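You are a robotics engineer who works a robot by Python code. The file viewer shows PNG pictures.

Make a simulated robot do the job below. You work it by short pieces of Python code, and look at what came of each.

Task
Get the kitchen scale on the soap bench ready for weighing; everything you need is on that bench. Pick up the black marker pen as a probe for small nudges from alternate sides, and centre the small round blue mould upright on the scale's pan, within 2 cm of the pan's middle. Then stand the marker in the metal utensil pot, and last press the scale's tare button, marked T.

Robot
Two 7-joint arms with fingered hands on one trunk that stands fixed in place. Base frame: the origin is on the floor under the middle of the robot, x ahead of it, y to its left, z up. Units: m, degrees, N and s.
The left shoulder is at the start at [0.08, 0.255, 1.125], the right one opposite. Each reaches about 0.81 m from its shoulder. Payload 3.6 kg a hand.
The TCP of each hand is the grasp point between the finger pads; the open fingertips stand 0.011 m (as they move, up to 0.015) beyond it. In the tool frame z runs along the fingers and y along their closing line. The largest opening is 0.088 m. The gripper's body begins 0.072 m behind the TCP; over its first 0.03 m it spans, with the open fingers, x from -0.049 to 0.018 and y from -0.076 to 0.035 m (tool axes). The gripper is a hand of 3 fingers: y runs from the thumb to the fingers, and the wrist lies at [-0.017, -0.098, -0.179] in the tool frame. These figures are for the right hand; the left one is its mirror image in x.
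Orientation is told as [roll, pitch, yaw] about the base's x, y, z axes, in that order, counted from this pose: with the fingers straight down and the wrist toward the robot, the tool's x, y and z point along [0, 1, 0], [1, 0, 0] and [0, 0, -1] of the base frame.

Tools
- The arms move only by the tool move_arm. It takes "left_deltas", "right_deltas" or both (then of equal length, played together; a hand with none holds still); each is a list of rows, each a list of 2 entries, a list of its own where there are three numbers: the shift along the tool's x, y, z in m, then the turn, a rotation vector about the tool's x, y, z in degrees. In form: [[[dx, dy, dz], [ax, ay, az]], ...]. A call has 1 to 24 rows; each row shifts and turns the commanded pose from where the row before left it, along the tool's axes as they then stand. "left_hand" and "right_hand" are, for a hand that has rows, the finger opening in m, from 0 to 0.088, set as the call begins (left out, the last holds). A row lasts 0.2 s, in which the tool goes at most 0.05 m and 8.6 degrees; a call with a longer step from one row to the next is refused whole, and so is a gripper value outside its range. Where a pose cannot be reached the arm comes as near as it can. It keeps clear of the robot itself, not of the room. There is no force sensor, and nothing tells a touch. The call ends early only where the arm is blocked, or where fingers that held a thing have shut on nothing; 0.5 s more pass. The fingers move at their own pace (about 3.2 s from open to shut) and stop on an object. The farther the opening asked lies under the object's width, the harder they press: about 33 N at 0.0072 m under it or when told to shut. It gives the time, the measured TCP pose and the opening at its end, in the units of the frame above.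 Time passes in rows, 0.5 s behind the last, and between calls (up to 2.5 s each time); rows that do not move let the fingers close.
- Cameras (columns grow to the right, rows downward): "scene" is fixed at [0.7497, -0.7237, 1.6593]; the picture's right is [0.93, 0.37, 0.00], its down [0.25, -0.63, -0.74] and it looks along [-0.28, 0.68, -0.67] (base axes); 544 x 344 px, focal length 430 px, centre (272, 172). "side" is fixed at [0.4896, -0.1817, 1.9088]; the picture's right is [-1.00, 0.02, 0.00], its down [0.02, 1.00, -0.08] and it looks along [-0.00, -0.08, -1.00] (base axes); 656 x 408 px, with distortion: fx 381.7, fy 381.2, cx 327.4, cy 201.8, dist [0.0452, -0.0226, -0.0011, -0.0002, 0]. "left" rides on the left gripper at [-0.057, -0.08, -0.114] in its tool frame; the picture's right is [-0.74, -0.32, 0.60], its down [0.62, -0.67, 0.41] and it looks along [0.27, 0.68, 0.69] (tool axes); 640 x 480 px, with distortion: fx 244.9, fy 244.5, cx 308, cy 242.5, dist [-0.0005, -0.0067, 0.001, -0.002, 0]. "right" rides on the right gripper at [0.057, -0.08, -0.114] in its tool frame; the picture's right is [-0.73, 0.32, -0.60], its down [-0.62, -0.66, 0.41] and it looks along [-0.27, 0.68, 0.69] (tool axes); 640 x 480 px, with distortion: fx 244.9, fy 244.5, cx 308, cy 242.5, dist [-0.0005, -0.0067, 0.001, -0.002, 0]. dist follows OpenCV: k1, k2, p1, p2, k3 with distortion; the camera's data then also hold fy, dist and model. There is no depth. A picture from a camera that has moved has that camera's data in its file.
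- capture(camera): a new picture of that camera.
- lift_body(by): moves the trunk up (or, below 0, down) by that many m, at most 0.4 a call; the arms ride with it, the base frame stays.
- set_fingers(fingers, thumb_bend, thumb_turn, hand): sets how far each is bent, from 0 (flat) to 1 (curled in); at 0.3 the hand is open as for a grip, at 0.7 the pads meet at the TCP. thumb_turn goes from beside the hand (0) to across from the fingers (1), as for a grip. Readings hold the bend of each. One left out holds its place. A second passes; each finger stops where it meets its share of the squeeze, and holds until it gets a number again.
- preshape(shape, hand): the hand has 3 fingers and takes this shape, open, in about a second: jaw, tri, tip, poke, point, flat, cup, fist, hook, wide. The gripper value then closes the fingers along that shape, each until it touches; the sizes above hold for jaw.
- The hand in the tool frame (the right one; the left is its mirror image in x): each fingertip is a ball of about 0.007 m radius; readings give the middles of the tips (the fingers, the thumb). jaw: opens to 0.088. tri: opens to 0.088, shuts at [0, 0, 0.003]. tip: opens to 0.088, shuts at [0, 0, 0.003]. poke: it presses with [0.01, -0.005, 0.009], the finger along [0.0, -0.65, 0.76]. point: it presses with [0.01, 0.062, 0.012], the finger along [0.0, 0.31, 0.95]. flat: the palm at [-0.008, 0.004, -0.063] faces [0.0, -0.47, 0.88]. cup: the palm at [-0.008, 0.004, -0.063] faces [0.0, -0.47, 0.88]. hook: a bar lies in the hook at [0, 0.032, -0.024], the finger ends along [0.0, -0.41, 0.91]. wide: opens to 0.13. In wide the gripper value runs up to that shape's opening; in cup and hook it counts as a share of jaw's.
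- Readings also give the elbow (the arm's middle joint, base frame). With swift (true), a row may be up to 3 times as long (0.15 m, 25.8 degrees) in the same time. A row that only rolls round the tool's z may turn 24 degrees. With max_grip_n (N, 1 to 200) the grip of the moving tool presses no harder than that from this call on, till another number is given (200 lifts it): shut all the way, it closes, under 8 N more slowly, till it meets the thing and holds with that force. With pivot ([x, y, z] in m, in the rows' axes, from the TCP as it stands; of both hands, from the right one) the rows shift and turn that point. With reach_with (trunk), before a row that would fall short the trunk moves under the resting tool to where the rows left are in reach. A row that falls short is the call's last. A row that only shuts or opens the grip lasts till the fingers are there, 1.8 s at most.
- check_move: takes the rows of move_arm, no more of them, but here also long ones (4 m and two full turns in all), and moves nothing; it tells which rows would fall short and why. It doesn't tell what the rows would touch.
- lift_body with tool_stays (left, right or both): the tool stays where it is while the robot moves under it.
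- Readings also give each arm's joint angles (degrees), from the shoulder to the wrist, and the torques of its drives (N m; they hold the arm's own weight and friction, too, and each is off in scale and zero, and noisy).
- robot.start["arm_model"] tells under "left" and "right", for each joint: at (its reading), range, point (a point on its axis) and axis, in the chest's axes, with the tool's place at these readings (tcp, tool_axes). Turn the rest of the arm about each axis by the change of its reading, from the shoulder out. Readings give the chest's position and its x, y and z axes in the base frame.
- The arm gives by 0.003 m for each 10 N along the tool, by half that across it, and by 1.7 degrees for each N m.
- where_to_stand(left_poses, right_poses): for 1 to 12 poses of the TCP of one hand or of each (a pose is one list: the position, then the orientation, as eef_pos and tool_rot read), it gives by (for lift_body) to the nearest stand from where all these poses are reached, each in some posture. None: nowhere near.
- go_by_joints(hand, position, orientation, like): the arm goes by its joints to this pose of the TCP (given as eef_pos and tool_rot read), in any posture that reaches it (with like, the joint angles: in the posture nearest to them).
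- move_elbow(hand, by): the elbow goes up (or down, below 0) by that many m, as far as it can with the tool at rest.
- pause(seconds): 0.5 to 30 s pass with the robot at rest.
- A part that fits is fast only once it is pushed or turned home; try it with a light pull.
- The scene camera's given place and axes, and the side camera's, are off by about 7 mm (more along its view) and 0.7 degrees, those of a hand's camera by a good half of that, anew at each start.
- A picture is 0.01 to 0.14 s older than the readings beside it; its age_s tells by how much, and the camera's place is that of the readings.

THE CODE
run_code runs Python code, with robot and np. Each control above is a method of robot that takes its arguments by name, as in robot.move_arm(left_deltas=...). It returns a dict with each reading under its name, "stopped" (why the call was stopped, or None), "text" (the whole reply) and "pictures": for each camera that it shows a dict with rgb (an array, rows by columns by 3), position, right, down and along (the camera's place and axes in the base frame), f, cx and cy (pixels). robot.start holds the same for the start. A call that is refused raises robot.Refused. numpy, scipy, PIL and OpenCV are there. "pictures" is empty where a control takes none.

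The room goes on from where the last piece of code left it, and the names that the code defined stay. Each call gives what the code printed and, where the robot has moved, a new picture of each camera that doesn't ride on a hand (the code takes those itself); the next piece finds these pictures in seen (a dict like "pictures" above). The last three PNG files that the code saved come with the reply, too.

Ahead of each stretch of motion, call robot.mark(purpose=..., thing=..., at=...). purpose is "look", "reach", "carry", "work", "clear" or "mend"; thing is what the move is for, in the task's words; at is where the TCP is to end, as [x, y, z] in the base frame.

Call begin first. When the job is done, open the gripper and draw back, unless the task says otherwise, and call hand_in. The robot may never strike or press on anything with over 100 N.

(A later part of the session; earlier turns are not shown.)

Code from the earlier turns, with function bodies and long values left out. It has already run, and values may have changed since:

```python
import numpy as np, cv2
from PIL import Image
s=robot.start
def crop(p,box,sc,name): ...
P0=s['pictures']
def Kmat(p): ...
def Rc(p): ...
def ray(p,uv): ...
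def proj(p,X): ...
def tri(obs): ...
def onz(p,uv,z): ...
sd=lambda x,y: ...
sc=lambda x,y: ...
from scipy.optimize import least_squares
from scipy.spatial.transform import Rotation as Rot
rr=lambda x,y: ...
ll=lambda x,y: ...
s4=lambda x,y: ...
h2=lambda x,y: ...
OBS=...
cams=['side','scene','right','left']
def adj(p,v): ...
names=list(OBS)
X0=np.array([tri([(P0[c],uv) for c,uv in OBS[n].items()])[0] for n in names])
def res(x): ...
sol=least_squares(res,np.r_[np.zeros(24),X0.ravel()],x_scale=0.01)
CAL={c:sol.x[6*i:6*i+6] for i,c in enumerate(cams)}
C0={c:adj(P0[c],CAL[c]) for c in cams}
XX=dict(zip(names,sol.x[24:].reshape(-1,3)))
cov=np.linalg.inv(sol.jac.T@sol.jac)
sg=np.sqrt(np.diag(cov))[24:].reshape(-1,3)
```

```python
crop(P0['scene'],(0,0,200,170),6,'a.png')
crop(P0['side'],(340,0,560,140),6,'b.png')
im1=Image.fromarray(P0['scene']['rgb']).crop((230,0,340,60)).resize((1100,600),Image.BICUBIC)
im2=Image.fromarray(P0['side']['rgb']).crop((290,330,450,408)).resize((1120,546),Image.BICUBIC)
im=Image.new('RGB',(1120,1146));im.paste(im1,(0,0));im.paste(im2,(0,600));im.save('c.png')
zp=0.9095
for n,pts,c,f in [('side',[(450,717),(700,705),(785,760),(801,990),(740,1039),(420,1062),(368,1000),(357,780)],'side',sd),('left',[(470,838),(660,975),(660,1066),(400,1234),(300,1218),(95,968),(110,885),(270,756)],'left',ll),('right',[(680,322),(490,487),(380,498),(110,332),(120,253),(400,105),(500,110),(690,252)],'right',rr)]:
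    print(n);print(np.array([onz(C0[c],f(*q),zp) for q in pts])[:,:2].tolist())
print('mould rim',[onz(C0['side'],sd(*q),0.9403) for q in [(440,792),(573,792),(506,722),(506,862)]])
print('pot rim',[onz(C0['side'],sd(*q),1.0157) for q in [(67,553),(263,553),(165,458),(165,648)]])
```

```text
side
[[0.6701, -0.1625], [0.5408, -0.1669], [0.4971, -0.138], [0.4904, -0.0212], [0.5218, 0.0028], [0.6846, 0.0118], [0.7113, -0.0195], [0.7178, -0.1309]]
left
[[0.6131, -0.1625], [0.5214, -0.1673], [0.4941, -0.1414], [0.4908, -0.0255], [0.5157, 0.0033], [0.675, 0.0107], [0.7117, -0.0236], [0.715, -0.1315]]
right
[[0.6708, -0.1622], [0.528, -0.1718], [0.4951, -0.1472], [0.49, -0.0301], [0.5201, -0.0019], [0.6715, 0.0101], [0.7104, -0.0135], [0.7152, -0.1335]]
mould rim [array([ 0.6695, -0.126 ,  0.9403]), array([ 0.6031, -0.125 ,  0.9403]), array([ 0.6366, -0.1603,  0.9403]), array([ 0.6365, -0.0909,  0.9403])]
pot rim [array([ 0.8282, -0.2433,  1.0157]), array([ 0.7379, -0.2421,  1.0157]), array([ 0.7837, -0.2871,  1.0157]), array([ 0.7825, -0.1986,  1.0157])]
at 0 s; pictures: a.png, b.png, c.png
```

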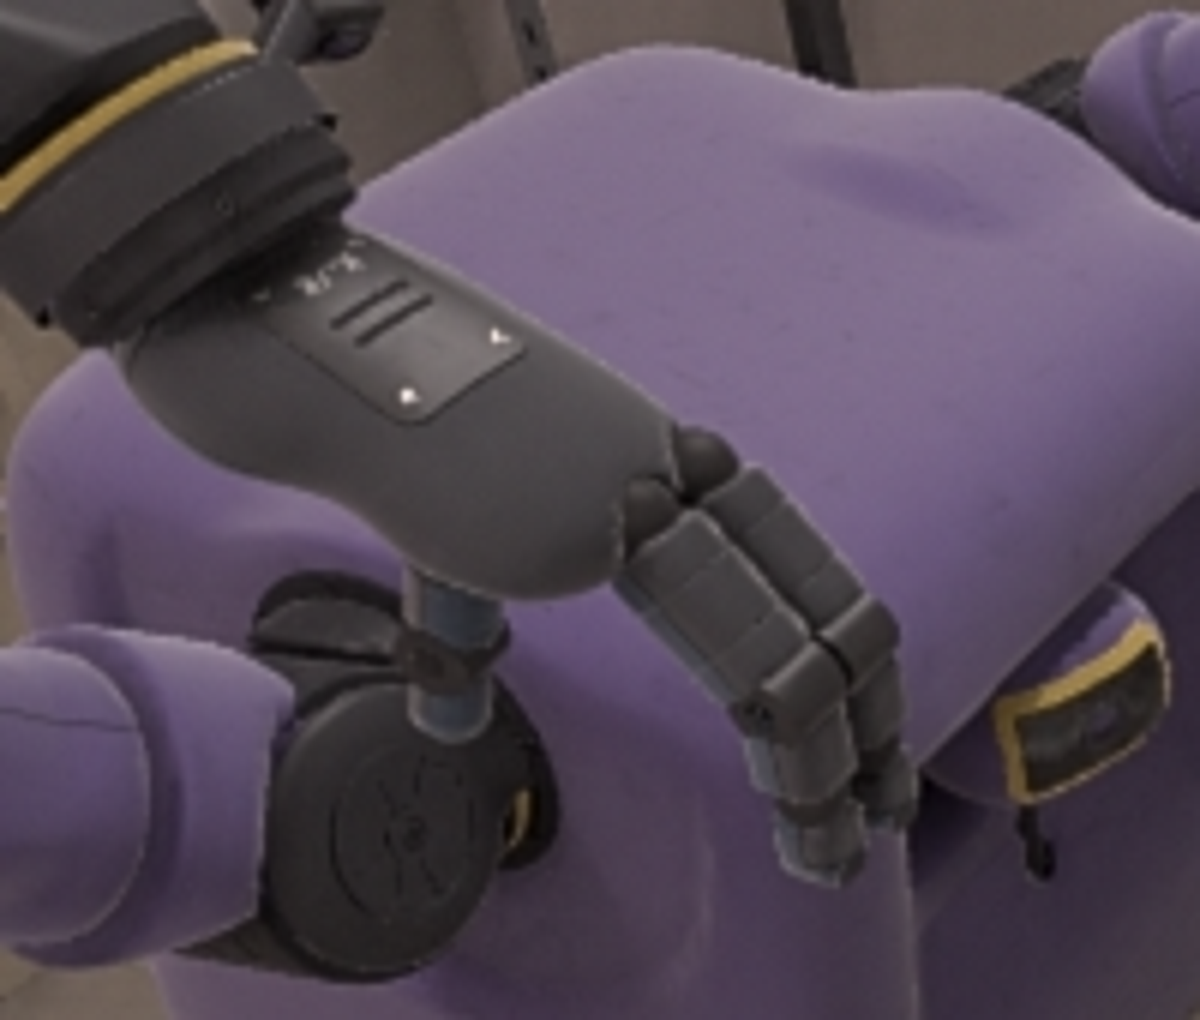

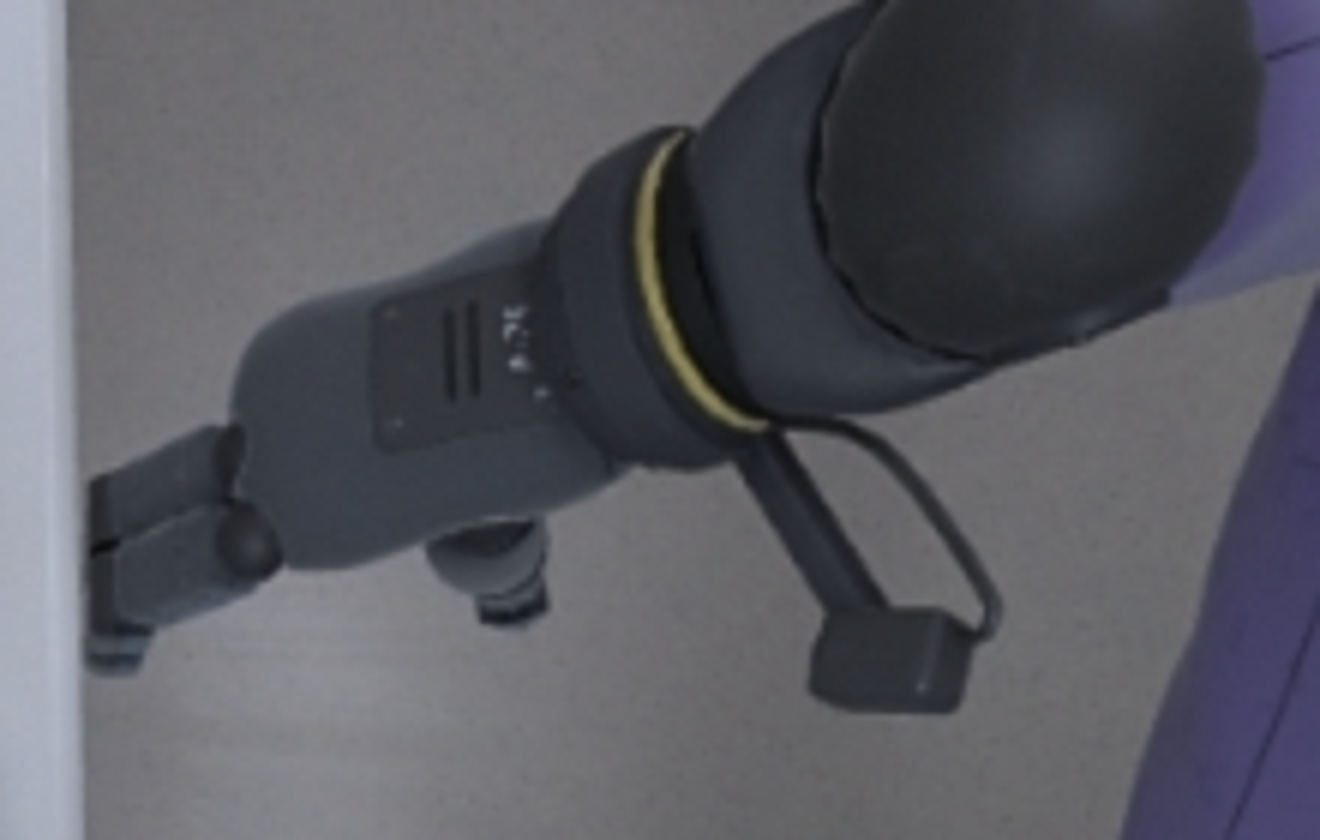

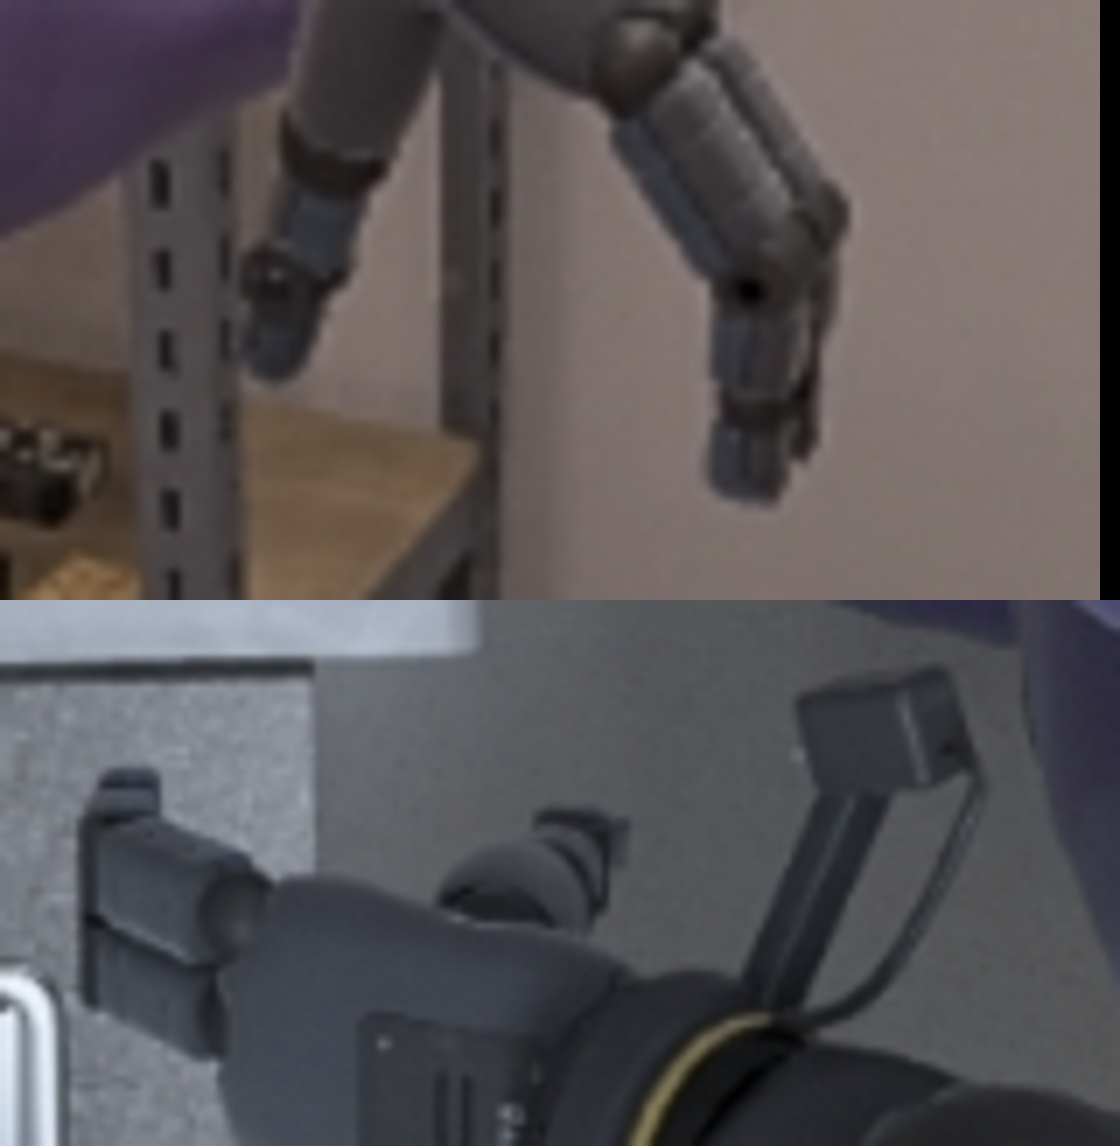

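```python
R0=np.array([[0,1,0],[1,0,0],[0,0,-1.]]).T
def Rof(rpy): return Rot.from_euler('xyz',rpy,degrees=True).as_matrix()@R0
def rpyof(R): return Rot.from_matrix(R@R0.T).as_euler('xyz',degrees=True)
def pose(r,h='right'): return np.array(r[h+'_eef_pos'],float),Rof(r[h+'_tool_rot'])
def rows_from(ps,start):
    p,R=start;out=[]
    for q,Q in ps:
        out.append([(R.T@(q-p)).tolist(),np.degrees(Rot.from_matrix(R.T@Q).as_rotvec()).tolist()]);p,R=q,Q
    return out
def Rprobe(head,dip,phi,sign=1):
    h,dl,ph=np.radians([head,dip,phi])
    d=np.array([np.cos(h)*np.cos(dl),np.sin(h)*np.cos(dl),-np.sin(dl)])
    u=np.array([np.cos(h)*np.sin(dl),np.sin(h)*np.sin(dl),np.cos(dl)])
    hh=np.array([-np.sin(h),np.cos(h),0])
    z=-(np.cos(ph)*u+np.sin(ph)*hh);x=sign*d
    return np.array([x,np.cross(z,x),z]).T
AM=s['arm_model']['right']
def fk(q,r=s):
    Rr=np.eye(3);t=np.zeros(3);pts=[]
    for i in range(7):
        a=np.array(AM['axis'][i]);pt=np.array(AM['point'][i]);pts.append(Rr@pt+t)
        Ri=Rot.from_rotvec(a/np.linalg.norm(a)*np.radians(q[i]-AM['at'][i])).as_matrix()
        t=t+Rr@(pt-Ri@pt);Rr=Rr@Ri
    Cx=np.array(r['chest axes']).T;cp=np.array(r['chest position'])
    return cp+Cx@(Rr@np.array(AM['tcp'])+t),Cx@Rr@np.array(AM['tool_axes']).T,[cp+Cx@x for x in pts]
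lo,hi=np.array(AM['range']).T
def ik(p,R,q0):
    def f(q):
        a,B,_=fk(q);return np.r_[(a-p)*1000,Rot.from_matrix(B@R.T).as_rotvec()*300,(q-q0)*0.03,((q-(lo+hi)/2)/((hi-lo)/2))**3*0.3]
    so=least_squares(f,np.clip(q0,lo+.1,hi-.1),bounds=(lo,hi));return so.x,np.linalg.norm(so.fun[:6])
def interp(a,b,t):
    return a[0]+(b[0]-a[0])*t,a[1]@Rot.from_rotvec(Rot.from_matrix(a[1].T@b[1]).as_rotvec()*t).as_matrix()
cur=pose(s)
for nm,Rg,sg_,phN,phP in [('C',Rof([0,0,-95.7]),1,10,-15),('A',Rof([0,0,84.3]),-1,75,40)]:
    RN=Rprobe(130,55,phN,sg_);RP=Rprobe(165,70,phP,sg_)
    W=[(np.array([0.573,-0.3135,0.98]),Rg),(np.array([0.573,-0.3135,0.905]),Rg),(np.array([0.573,-0.29,1.05]),Rg),(np.array([0.67,-0.22,1.08]),RN),(np.array([0.675,-0.225,1.022]),RN),(np.array([0.72,-0.16,1.022]),RN),(np.array([0.79,-0.243,1.16]),RP),(np.array([0.795,-0.243,1.02]),RP),(np.array([0.52,-0.14,1.0]),Rof([0,0,0])),(np.array([0.52,-0.14,0.92]),Rof([0,0,0]))]
    q=np.array(s['right_joint angles']);a=cur
    print(nm)
    for b in W:
        for t in np.linspace(0,1,7)[1:]:
            q,e=ik(*interp(a,b,t),q)
        print(b[0],rpyof(b[1]).round(),'turn',np.degrees(Rot.from_matrix(a[1].T@b[1]).magnitude()).round(),q.round(),round(e,2),'elb',fk(q)[2][3].round(2),'wr',fk(q)[2][5].round(2));a=b
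    print(robot.check_move(right_deltas=rows_from(W,cur))['text'])
```

```text
C
[ 0.573  -0.3135  0.98  ] [  0.   0. -96.] turn 96.0 [ -64.  147.   69.   83.   83. -110.  140.] 0.07 elb [ 0.35 -0.4   1.2 ] wr [ 0.57 -0.21  1.16]
[ 0.573  -0.3135  0.905 ] [  0.   0. -96.] turn 0.0 [-66. 147.  60.  86.  83. -99. 145.] 10.67 elb [ 0.35 -0.4   1.18] wr [ 0.56 -0.22  1.09]
[ 0.573 -0.29   1.05 ] [  0.   0. -96.] turn 0.0 [ -57.  147.   72.   84.   86. -115.  138.] 17.63 elb [ 0.34 -0.4   1.23] wr [ 0.55 -0.21  1.23]
[ 0.67 -0.22  1.08] [-55.  -6.  48.] turn 146.0 [-57. 139.  70. 103.  39. -55.  21.] 0.01 elb [ 0.32 -0.44  1.22] wr [ 0.49 -0.21  1.19]
[ 0.675 -0.225  1.022] [-55.  -6.  48.] turn 0.0 [-62. 140.  65. 103.  29. -53.  28.] 0.0 elb [ 0.33 -0.44  1.19] wr [ 0.5  -0.21  1.13]
[ 0.72  -0.16   1.022] [-55.  -6.  48.] turn 0.0 [-66. 147.  70.  94.  31. -50.  26.] 29.77 elb [ 0.35 -0.4   1.19] wr [ 0.53 -0.18  1.13]
[ 0.79  -0.243  1.16 ] [-71.   5.  61.] turn 22.0 [-66. 147.  86.  70.  53. -38. -32.] 11.44 elb [ 0.35 -0.4   1.19] wr [ 0.59 -0.25  1.24]
[ 0.795 -0.243  1.02 ] [-71.   5.  61.] turn 0.0 [-66. 147.  61.  76.  25. -26.   9.] 22.27 elb [ 0.35 -0.4   1.18] wr [ 0.59 -0.26  1.11]
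[ 0.52 -0.14  1.  ] [0. 0. 0.] turn 93.0 [-63. 141.  80. 118.  66. -78.  83.] 0.01 elb [ 0.33 -0.43  1.2 ] wr [ 0.42 -0.16  1.18]
[ 0.52 -0.14  0.92] [0. 0. 0.] turn 0.0 [-66. 143.  67. 119.  55. -70.  92.] 0.0 elb [ 0.34 -0.42  1.18] wr [ 0.42 -0.16  1.1 ]
right hand would fall short: row 2, 3, 4, 6, 7, 8, 9 (row 2: joint 1, 2 at its end (1 is at the shoulder); short by 0.05 m and 0.0 degrees; another posture of the arm reaches the last pose; with reach_with the robot looks for a place from which the rows are in reach)
right fingertips at the last pose, as now bent (base frame): [[0.571, -0.128, 0.919], [0.571, -0.148, 0.919], [0.469, -0.138, 0.921]]
A
[ 0.573  -0.3135  0.98  ] [ 0.  0. 84.] turn 84.0 [-57. 133.  54.  70. 148. -68. -79.] 0.02 elb [ 0.3  -0.47  1.2 ] wr [ 0.58 -0.41  1.16]
[ 0.573  -0.3135  0.905 ] [ 0.  0. 84.] turn 0.0 [-66. 133.  54.  70. 148. -62. -84.] 0.0 elb [ 0.31 -0.47  1.17] wr [ 0.58 -0.41  1.08]
[ 0.573 -0.29   1.05 ] [ 0.  0. 84.] turn 0.0 [-51. 136.  57.  69. 149. -74. -72.] 0.0 elb [ 0.3  -0.45  1.23] wr [ 0.58 -0.39  1.23]
[ 0.67 -0.22  1.08] [ 80.  34. -68.] turn 179.0 [ -58.  137.   64.  109.   37.  -63. -154.] 0.01 elb [ 0.31 -0.45  1.21] wr [ 0.48 -0.22  1.15]
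[ 0.675 -0.225  1.022] [ 80.  34. -68.] turn 0.0 [ -62.  139.   58.  107.   28.  -60. -146.] 0.0 elb [ 0.32 -0.44  1.19] wr [ 0.48 -0.22  1.09]
[ 0.72  -0.16   1.022] [ 80.  34. -68.] turn 0.0 [ -66.  147.   64.   97.   32.  -58. -150.] 22.25 elb [ 0.35 -0.4   1.18] wr [ 0.52 -0.18  1.1 ]
[ 0.79  -0.243  1.16 ] [ 74.  13. -67.] turn 22.0 [ -52.  147.   54.   83.   36.  -47. -172.] 37.33 elb [ 0.33 -0.4   1.24] wr [ 0.57 -0.25  1.19]
[ 0.795 -0.243  1.02 ] [ 74.  13. -67.] turn 0.0 [ -66.  147.   57.   80.   26.  -46. -168.] 28.02 elb [ 0.35 -0.4   1.18] wr [ 0.58 -0.25  1.08]
[ 0.52 -0.14  1.  ] [0. 0. 0.] turn 103.0 [ -44.  147.   56.  118. -107.   61.  -90.] 0.08 elb [ 0.31 -0.4   1.28] wr [ 0.42 -0.16  1.18]
[ 0.52 -0.14  0.92] [0. 0. 0.] turn 0.0 [ -56.  147.   56.  119. -122.   62.  -82.] 0.0 elb [ 0.34 -0.4   1.22] wr [ 0.42 -0.16  1.1 ]
right hand would fall short: row 4, 6, 7, 8, 9, 10 (row 4: joint 1, 2 at its end (1 is at the shoulder); short by 0.078 m and 112.0 degrees; another posture of the arm reaches the last pose; with reach_with the robot looks for a place from which the rows are in reach)
right fingertips at the last pose, as now bent (base frame): [[0.571, -0.128, 0.919], [0.571, -0.148, 0.919], [0.469, -0.138, 0.921]]
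at 0 s; pictures: scene, side
```

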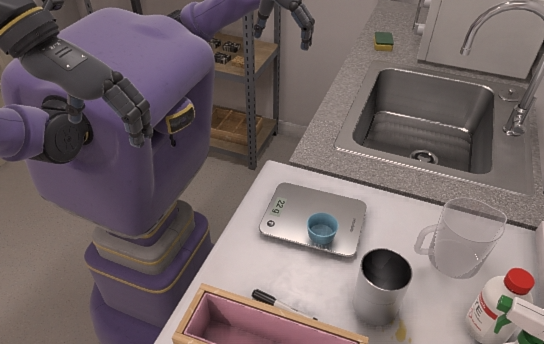

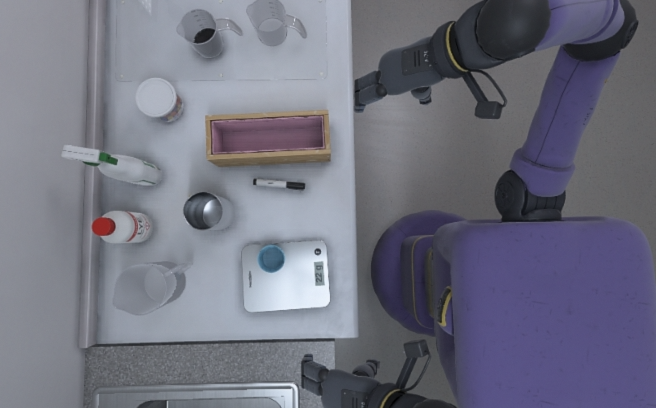

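```python
qs=np.array(s['right_joint angles'])
Rg=Rof([0,0,-95.7])
pre=np.array([0.573,-0.3135,1.03])
rng=np.random.default_rng(0);sols=[]
for i in range(60):
    q,e=ik(pre,Rg,rng.uniform(lo,hi))
    if e<0.5: sols.append(q)
sols.sort(key=lambda q:np.abs(q-qs).max())
for q in sols[:30]:
    path=np.array([fk(qs+(q-qs)*t)[0] for t in np.linspace(0,1,21)])
    u=(pre-cur[0])/np.linalg.norm(pre-cur[0]);dv=path-cur[0];dev=np.linalg.norm(dv-np.outer(dv@u,u),axis=1).max()
    print(q.round(),'elb',fk(q)[2][3].round(2),'dev',dev.round(3),'minz',path[:,2].min().round(3))
RN=Rprobe(130,55,35);RP=Rprobe(165,70,-5)
W=[(pre,Rg),(np.array([0.573,-0.3135,0.905]),Rg),(np.array([0.573,-0.3,0.98]),Rg),(np.array([0.67,-0.22,1.08]),RN),(np.array([0.675,-0.225,1.022]),RN),(np.array([0.72,-0.16,1.022]),RN),(np.array([0.79,-0.243,1.16]),RP),(np.array([0.795,-0.243,1.02]),RP),(np.array([0.52,-0.14,1.0]),Rof([0,0,0])),(np.array([0.52,-0.14,0.92]),Rof([0,0,0]))]
print(robot.where_to_stand(right_poses=[list(map(float,np.r_[p,rpyof(R)])) for p,R in W])['text'])
```

```text
[ 120.   33. -108.   81.   84. -115.  136.] elb [ 0.34 -0.4   1.22] dev 0.194 minz 0.984
[ 120.   33. -108.   81.   84. -115.  136.] elb [ 0.34 -0.4   1.22] dev 0.194 minz 0.984
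[ 120.   33. -108.   81.   84. -115.  136.] elb [ 0.34 -0.4   1.22] dev 0.194 minz 0.984
[ 120.   33. -108.   81.   84. -115.  136.] elb [ 0.34 -0.4   1.22] dev 0.194 minz 0.984
[ 120.   33. -108.   81.   84. -115.  136.] elb [ 0.34 -0.4   1.22] dev 0.194 minz 0.984
[ 121.   32. -110.   81.   85. -114.  136.] elb [ 0.34 -0.4   1.22] dev 0.193 minz 0.983
[ 132.   27. -128.   81.   97. -102.  136.] elb [ 0.33 -0.38  1.27] dev 0.177 minz 0.977
[ 134.   25. -133.   81.  101.  -99.  135.] elb [ 0.33 -0.37  1.28] dev 0.174 minz 0.974
[ 137.   23. -138.   81.  104.  -96.  135.] elb [ 0.33 -0.36  1.29] dev 0.17 minz 0.97
[ 141.   18. -147.   81.  111.  -90.  133.] elb [ 0.32 -0.34  1.31] dev 0.161 minz 0.962
[ 141.   18. -147.   81.  -69.   90.  -47.] elb [ 0.32 -0.34  1.31] dev 0.321 minz 0.978
[ 141.   18. -147.   81.  -69.   90.  -47.] elb [ 0.32 -0.34  1.31] dev 0.321 minz 0.978
[  73.  -23.   23.   81.   96.  115. -131.] elb [ 0.36 -0.14  1.02] dev 0.379 minz 1.027
[  73.  -23.   23.   81.   96.  115. -131.] elb [ 0.36 -0.14  1.02] dev 0.379 minz 1.027
[  73.  -23.   23.   81.   96.  115. -131.] elb [ 0.36 -0.14  1.02] dev 0.379 minz 1.027
[  73.  -23.   23.   81.   96.  115. -131.] elb [ 0.36 -0.14  1.02] dev 0.379 minz 1.028
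[  73.  -23.   23.   81.   96.  115. -131.] elb [ 0.36 -0.14  1.02] dev 0.379 minz 1.028
[  73.  -23.   23.   81.  -84. -115.   49.] elb [ 0.36 -0.14  1.02] dev 0.367 minz 0.95
[  73.  -23.   23.   81.  -84. -115.   49.] elb [ 0.36 -0.14  1.02] dev 0.367 minz 0.95
[  73.  -23.   23.   81.  -84. -115.   49.] elb [ 0.36 -0.14  1.02] dev 0.367 minz 0.95
[  73.  -23.   23.   81.  -84. -115.   49.] elb [ 0.36 -0.14  1.02] dev 0.367 minz 0.95
[ 130.   28. -126.   81.  -84.  104.  -44.] elb [ 0.33 -0.38  1.26] dev 0.326 minz 0.993
[ 124.   31. -115.   81.  -92.  111.  -44.] elb [ 0.34 -0.39  1.23] dev 0.324 minz 0.997
[ 120.   33. -108.   81.  -96.  115.  -44.] elb [ 0.34 -0.4   1.22] dev 0.321 minz 0.998
[ 120.   33. -108.   81.  -96.  115.  -44.] elb [ 0.34 -0.4   1.22] dev 0.321 minz 0.997
[ 120.   33. -108.   81.  -96.  115.  -44.] elb [ 0.34 -0.4   1.22] dev 0.321 minz 0.998
[ 120.   33. -108.   81.  -96.  115.  -44.] elb [ 0.34 -0.4   1.22] dev 0.321 minz 0.998
[ 120.   33. -108.   81.  -96.  115.  -44.] elb [ 0.34 -0.4   1.22] dev 0.321 minz 0.998
by: -0.1
at 0 s; pictures: scene, side
```

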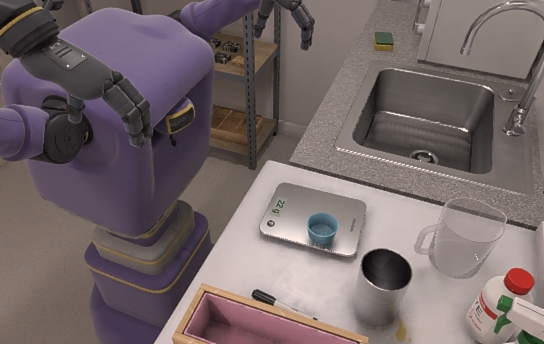

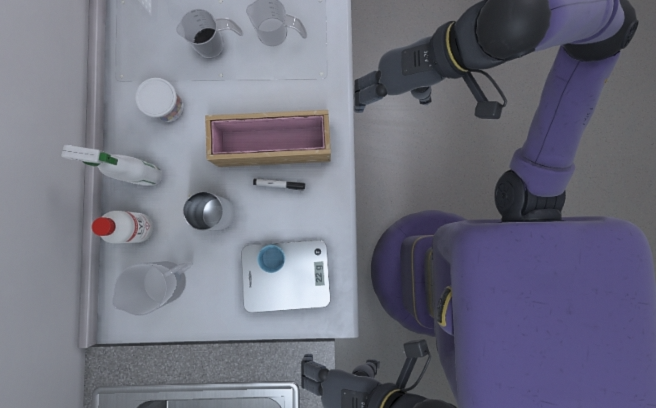

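```python
for p,R in W:
    print(p,rpyof(R).round(),robot.where_to_stand(right_poses=[list(map(float,np.r_[p,rpyof(R)]))])['text'])
def ik2(p,R,q0,w=3):
    def f(q):
        a,B,_=fk(q);return np.r_[(a-p)*1000,Rot.from_matrix(B@R.T).as_rotvec()*300,(q-q0)*0.03,((q-(lo+hi)/2)/((hi-lo)/2))**3*w*0.3]
    so=least_squares(f,np.clip(q0,lo+.1,hi-.1),bounds=(lo,hi));return so.x,np.linalg.norm(so.fun[:6])
q=np.array([132.,27,-128,81,97,-102,136]);a=W[0]
for b in W[1:]:
    for t in np.linspace(0,1,7)[1:]:
        q,e=ik2(*interp(a,b,t),q)
    print(b[0],rpyof(b[1]).round(),'turn',np.degrees(Rot.from_matrix(a[1].T@b[1]).magnitude()).round(),q.round(),round(e,2),'elb',fk(q)[2][3].round(2),'wr',fk(q)[2][5].round(2));a=b
for pm,yaw in [((0.56,-0.32,1.12),-60),((0.57,-0.31,1.09),-70),((0.57,-0.31,1.07),-80)]:
    q,e=ik(np.array(pm),Rof([0,0,yaw]),np.array([110.,45,-100,90,85,-105,110]))
    print(pm,yaw,q.round(),e)
    for t in np.linspace(0,1,11):
        a,B,pt=fk(qs+(q-qs)*t);print('  ',a.round(3),rpyof(B).round(),pt[3].round(2),pt[5].round(2))
```

```text
[ 0.573  -0.3135  1.03  ] [  0.   0. -96.] by: -0.1
[ 0.573  -0.3135  0.905 ] [  0.   0. -96.] by: -0.1
[ 0.573 -0.3    0.98 ] [  0.   0. -96.] by: -0.1
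[ 0.67 -0.22  1.08] [-60. -19.  70.] by: 0.0
[ 0.675 -0.225  1.022] [-60. -19.  70.] by: 0.0
[ 0.72  -0.16   1.022] [-60. -19.  70.] by: 0.0
[ 0.79  -0.243  1.16 ] [-70.   2.  70.] by: -0.1
[ 0.795 -0.243  1.02 ] [-70.   2.  70.] by: -0.2
[ 0.52 -0.14  1.  ] [0. 0. 0.] by: 0.0
[ 0.52 -0.14  0.92] [0. 0. 0.] by: 0.0
[ 0.573  -0.3135  0.905 ] [  0.   0. -96.] turn 0.0 [ 115.   29. -124.   83.   87.  -97.  145.] 0.0 elb [ 0.36 -0.39  1.19] wr [ 0.57 -0.21  1.08]
[ 0.573 -0.3    0.98 ] [  0.   0. -96.] turn 0.0 [ 122.   29. -120.   83.   90. -104.  141.] 0.0 elb [ 0.35 -0.38  1.22] wr [ 0.57 -0.2   1.16]
[ 0.67 -0.22  1.08] [-60. -19.  70.] turn 158.0 [ 134.   46. -134.  106.   -6.  -23.   65.] 0.01 elb [ 0.28 -0.47  1.24] wr [ 0.49 -0.29  1.15]
[ 0.675 -0.225  1.022] [-60. -19.  70.] turn 0.0 [ 114.   52. -116.  104.   -6.  -24.   51.] 0.0 elb [ 0.29 -0.48  1.17] wr [ 0.49 -0.29  1.09]
[ 0.72  -0.16   1.022] [-60. -19.  70.] turn 0.0 [ 106.   39. -107.   92.    2.  -26.   42.] 0.0 elb [ 0.34 -0.43  1.15] wr [ 0.54 -0.23  1.09]
[ 0.79  -0.243  1.16 ] [-70.   2.  70.] turn 23.0 [ 128.   30. -122.   65.   86.  -15.  -44.] 0.16 elb [ 0.34 -0.39  1.25] wr [ 0.6  -0.28  1.24]
[ 0.795 -0.243  1.02 ] [-70.   2.  70.] turn 0.0 [100.  35. -97.  68.  43. -18. -26.] 0.01 elb [ 0.35 -0.41  1.13] wr [ 0.61 -0.28  1.1 ]
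[ 0.52 -0.14  1.  ] [0. 0. 0.] turn 97.0 [ 94.  38. -73. 118.  56. -95.  73.] 0.01 elb [ 0.34 -0.43  1.11] wr [ 0.42 -0.16  1.18]
[ 0.52 -0.14  0.92] [0. 0. 0.] turn 0.0 [ 91.  40. -86. 119.  48. -85.  79.] 0.0 elb [ 0.34 -0.43  1.09] wr [ 0.42 -0.16  1.1 ]
(0.56, -0.32, 1.12) -60 [ 127.   43.  -98.   94.   75. -111.  101.] 0.003207423524140258
   [ 0.385 -0.387  1.329] [ 0. -0.  0.] [ 0.07 -0.49  1.33] [ 0.29 -0.4   1.51]
   [ 0.371 -0.46   1.297] [ 10.   2. -14.] [ 0.05 -0.52  1.29] [ 0.27 -0.48  1.47]
   [ 0.368 -0.509  1.248] [ 19.   8. -24.] [ 0.04 -0.54  1.24] [ 0.27 -0.55  1.42]
   [ 0.379 -0.529  1.192] [ 25.  16. -31.] [ 0.06 -0.56  1.19] [ 0.29 -0.58  1.37]
   [ 0.404 -0.522  1.141] [ 28.  24. -34.] [ 0.09 -0.57  1.16] [ 0.32 -0.59  1.32]
   [ 0.437 -0.494  1.102] [ 27.  30. -37.] [ 0.13 -0.56  1.13] [ 0.37 -0.57  1.28]
   [ 0.471 -0.453  1.077] [ 23.  34. -40.] [ 0.17 -0.55  1.12] [ 0.42 -0.52  1.26]
   [ 0.501 -0.407  1.068] [ 15.  32. -45.] [ 0.22 -0.54  1.13] [ 0.46 -0.46  1.26]
   [ 0.526 -0.366  1.072] [  8.  26. -50.] [ 0.26 -0.51  1.15] [ 0.49 -0.38  1.27]
   [ 0.545 -0.336  1.089] [  2.  15. -55.] [ 0.29 -0.48  1.19] [ 0.5  -0.31  1.29]
   [ 0.56 -0.32  1.12] [  0.   0. -60.] [ 0.3  -0.45  1.24] [ 0.5  -0.24  1.3 ]
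(0.57, -0.31, 1.09) -70 [ 124.   39. -100.   91.   75. -113.  112.] 0.002859445310967095
   [ 0.385 -0.387  1.329] [ 0. -0.  0.] [ 0.07 -0.49  1.33] [ 0.29 -0.4   1.51]
   [ 0.373 -0.462  1.294] [ 11.   3. -15.] [ 0.05 -0.52  1.29] [ 0.27 -0.49  1.47]
   [ 0.371 -0.511  1.241] [ 21.  10. -26.] [ 0.05 -0.54  1.24] [ 0.28 -0.55  1.42]
   [ 0.385 -0.53   1.181] [ 27.  20. -33.] [ 0.06 -0.56  1.19] [ 0.3  -0.59  1.36]
   [ 0.411 -0.52   1.125] [ 29.  29. -37.] [ 0.09 -0.57  1.15] [ 0.34 -0.59  1.3 ]
   [ 0.445 -0.488  1.082] [ 27.  37. -41.] [ 0.14 -0.56  1.12] [ 0.39 -0.57  1.26]
   [ 0.479 -0.444  1.054] [ 20.  40. -47.] [ 0.18 -0.55  1.11] [ 0.44 -0.52  1.24]
   [ 0.509 -0.395  1.041] [ 11.  38. -54.] [ 0.23 -0.53  1.12] [ 0.49 -0.45  1.24]
   [ 0.533 -0.354  1.042] [  3.  30. -60.] [ 0.27 -0.5   1.15] [ 0.51 -0.37  1.25]
   [ 0.553 -0.324  1.058] [ -1.  17. -65.] [ 0.3  -0.47  1.18] [ 0.52 -0.29  1.26]
   [ 0.57 -0.31  1.09] [  0.   0. -70.] [ 0.32 -0.43  1.23] [ 0.52 -0.22  1.27]
(0.57, -0.31, 1.07) -80 [ 122.   37. -102.   88.   78. -115.  122.] 0.004803446629316533
   [ 0.385 -0.387  1.329] [ 0. -0.  0.] [ 0.07 -0.49  1.33] [ 0.29 -0.4   1.51]
   [ 0.374 -0.463  1.292] [ 12.   4. -16.] [ 0.05 -0.52  1.29] [ 0.28 -0.49  1.47]
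   [ 0.373 -0.512  1.236] [ 22.  12. -28.] [ 0.05 -0.55  1.24] [ 0.28 -0.56  1.41]
   [ 0.387 -0.53   1.173] [ 29.  23. -35.] [ 0.07 -0.56  1.19] [ 0.3  -0.59  1.35]
   [ 0.414 -0.518  1.115] [ 30.  34. -40.] [ 0.1  -0.57  1.15] [ 0.35 -0.6   1.29]
   [ 0.447 -0.484  1.069] [ 26.  42. -46.] [ 0.14 -0.56  1.12] [ 0.4  -0.57  1.25]
   [ 0.481 -0.437  1.038] [ 17.  45. -54.] [ 0.19 -0.55  1.11] [ 0.46 -0.52  1.22]
   [ 0.509 -0.389  1.023] [  6.  42. -63.] [ 0.24 -0.52  1.12] [ 0.5  -0.45  1.22]
   [ 0.533 -0.348  1.022] [ -2.  33. -70.] [ 0.28 -0.49  1.14] [ 0.53 -0.36  1.23]
   [ 0.552 -0.321  1.037] [ -4.  18. -75.] [ 0.31 -0.46  1.18] [ 0.54 -0.29  1.24]
   [ 0.57 -0.31  1.07] [ -0.   0. -80.] [ 0.33 -0.42  1.23] [ 0.54 -0.22  1.25]
at 0 s; pictures: scene, side
```

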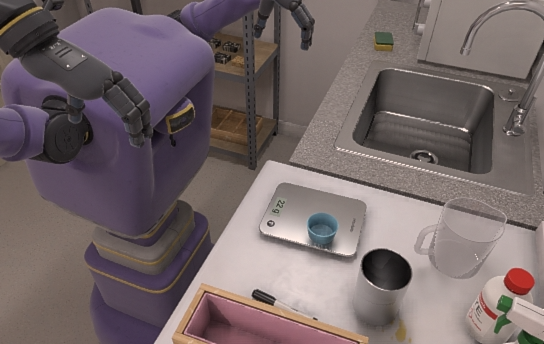

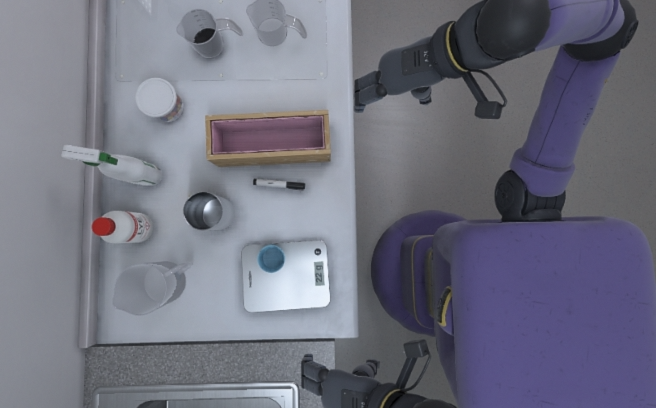

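```python
for i in (1,7):
    print(robot.check_move(right_deltas=rows_from([W[i]],cur))['text'].split('\n')[0])
My=np.diag([1,-1,1.]);Mx=np.diag([-1,1,1.])
mir=lambda w:(My@w[0],My@w[1]@Mx)
for phN,phP in [(35,-5),(10,-25),(0,-35)]:
    RN=Rprobe(130,55,phN);RP=Rprobe(165,70,phP)
    W=[(np.array([0.56,-0.32,1.12]),Rof([0,0,-60])),(np.array([0.573,-0.3135,0.97]),Rg),(np.array([0.573,-0.3135,0.905]),Rg),(np.array([0.573,-0.3,0.98]),Rg),(np.array([0.67,-0.22,1.08]),RN),(np.array([0.675,-0.225,1.022]),RN),(np.array([0.72,-0.16,1.022]),RN),(np.array([0.79,-0.243,1.16]),RP),(np.array([0.795,-0.243,1.02]),RP),(np.array([0.52,-0.14,1.0]),Rof([0,0,0])),(np.array([0.52,-0.14,0.92]),Rof([0,0,0]))]
    print(robot.check_move(left_deltas=rows_from([mir(w) for w in W],pose(s,'left')))['text'].split('\n')[0])
```

```text
right hand would fall short: row 1 (row 1: joint 1, 2 at its end (1 is at the shoulder); short by 0.015 m and 3.0 degrees; another posture of the arm reaches the last pose; with reach_with the robot looks for a place from which the rows are in reach)
right hand would fall short: row 1 (row 1: joint 1, 2 at its end (1 is at the shoulder); short by 0.013 m and 2.0 degrees; another posture of the arm reaches the last pose; with reach_with the robot looks for a place from which the rows are in reach)
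left hand would fall short: row 8 (row 8: joint 3 at its end (1 is at the shoulder); short by 0.015 m and 2.0 degrees; another posture of the arm reaches the last pose; with reach_with the robot looks for a place from which the rows are in reach)
every row is in reach
every row is in reach
at 0 s; pictures: scene, side
```

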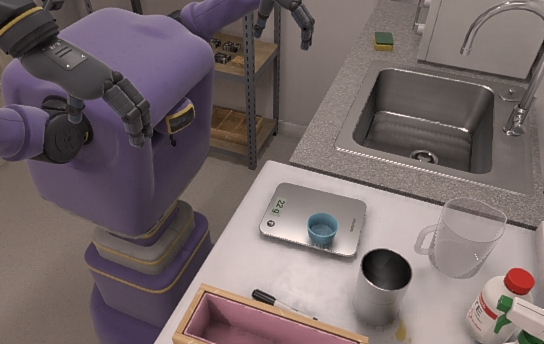

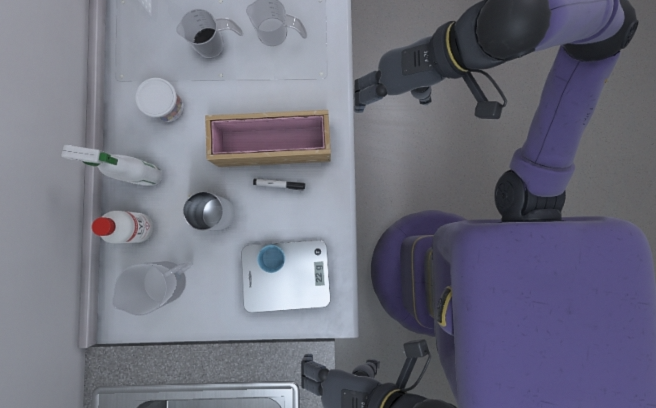

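```python
pm=np.array([0.555,-0.32,1.14]);q,e=ik(pm,Rof([0,0,-50]),np.array([120.,48,-100,95,75,-106,95]))
path=np.array([fk(qs+(q-qs)*t)[0] for t in np.linspace(0,1,21)]);print(q.round(),e,path[:,2].min())
robot.mark(purpose='reach',thing='black marker pen',at=[0.573,-0.3135,0.905])
r=robot.go_by_joints(hand='right',position=pm.tolist(),orientation=[0,0,-50],like=q.tolist())
print(r['text'])
def snap(cs=('right','left','side','scene')):
    return {c:robot.capture(camera=c)['pictures'][c] for c in cs}
S1=snap();r1=r
crop(S1['right'],(0,0,640,480),2,'a.png')
```

```text
[ 129.   46.  -96.   97.   75. -108.   92.] 0.0015973961763176346 1.0874445049062789
clock: 5.7
left_eef_pos: [0.4743, 0.0196, 1.2819]
left_tool_rot: [0.1, 0.1, 0.0]
left_width: 0.0877
left_shape: jaw
left_bend: [0.3, 0.3, 0.97]
left_fingertips: [[-0.0094, 0.0505, 0.0041], [0.0089, 0.0511, 0.0028], [0.0, -0.0512, 0.0011]]
left_joint angles: [129.1, 7.8, -61.7, 80.6, 77.6, -115.6, 68.2]
left_joint torques: [11.55, 1.3, 4.47, -2.77, -0.4, 0.13, 0.07]
left_elbow: [0.3418, 0.2726, 1.2923]
right_eef_pos: [0.5547, -0.3201, 1.1405]
right_tool_rot: [0.0, 0.1, -49.9]
right_width: 0.0876
right_shape: jaw
right_bend: [0.3, 0.3, 0.97]
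right_fingertips: [[0.0101, 0.0508, 0.0025], [-0.0097, 0.0513, 0.0026], [0.0004, -0.0515, 0.0011]]
right_joint angles: [131.7, 46.1, -98.5, 97.3, 76.3, -106.8, 92.1]
right_joint torques: [11.78, -3.94, 4.3, -2.18, -0.4, -0.08, 0.13]
right_elbow: [0.2812, -0.4573, 1.2491]
trunk travel left (down, up): [-0.269, 0.488]
chest position: [0.0644, -0.0013, 1.1259]
chest axes: [[0.9872, 0.0001, -0.1598], [0.0, 1.0, 0.0008], [0.1598, -0.0008, 0.9872]]
at 6 s; pictures: scene, side, a.png
```

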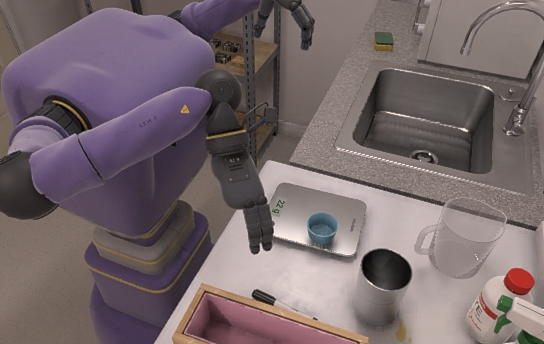

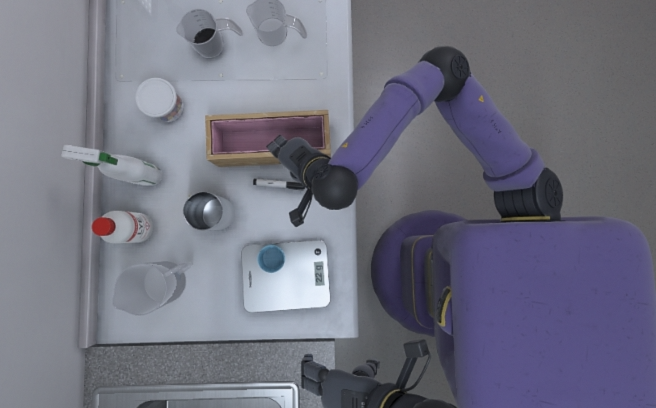

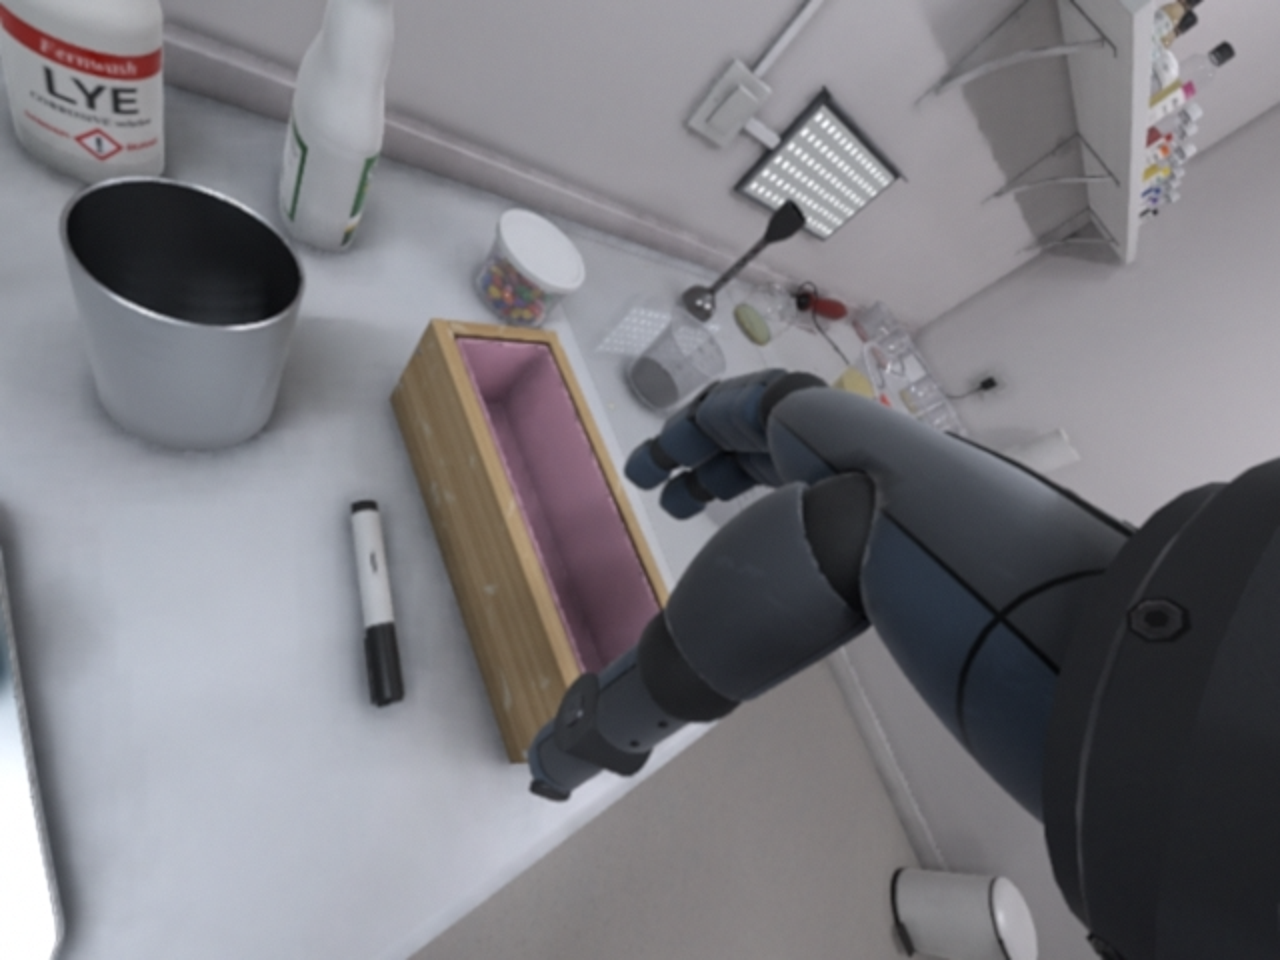

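```python
from PIL import ImageDraw
def tolocal(p,v): return np.r_[Rc(p)@v[:3],Rc(p)@v[3:]]
LOC={c:tolocal(P0[c],CAL[c]) for c in cams}
def cal(c,p,L=None):
    v=(L or LOC)[c];return adj(p,np.r_[Rc(p).T@v[:3],Rc(p).T@v[3:]])
def show(c,p,box,k,name,pts=(),col='red'):
    im=Image.fromarray(np.asarray(p['rgb']).astype('uint8')).crop(box);im=im.resize((im.width*k,im.height*k),Image.BICUBIC)
    d=ImageDraw.Draw(im)
    if len(pts):
        for u,v in proj(cal(c,p),np.array(pts)):
            x,y=(u+0.5-box[0])*k,(v+0.5-box[1])*k;d.ellipse((x-2,y-2,x+2,y+2),fill=col)
    im.save(name)
show('right',S1['right'],(20,80,340,400),4,'a.png',list(XX.values())+[[0.5539,-0.3119,0.9019],[0.6895,-0.3255,0.8978]])
show('right',S1['right'],(150,240,230,370),9,'b.png')
p,R=pose(r1);tips=[p+R@np.array(t) for t in r1['right_fingertips']]
show('scene',S1['scene'],(200,90,320,270),6,'c.png',tips+[p,S1['right']['position']])
```

```text
at 6 s; pictures: a.png, b.png, c.png
```

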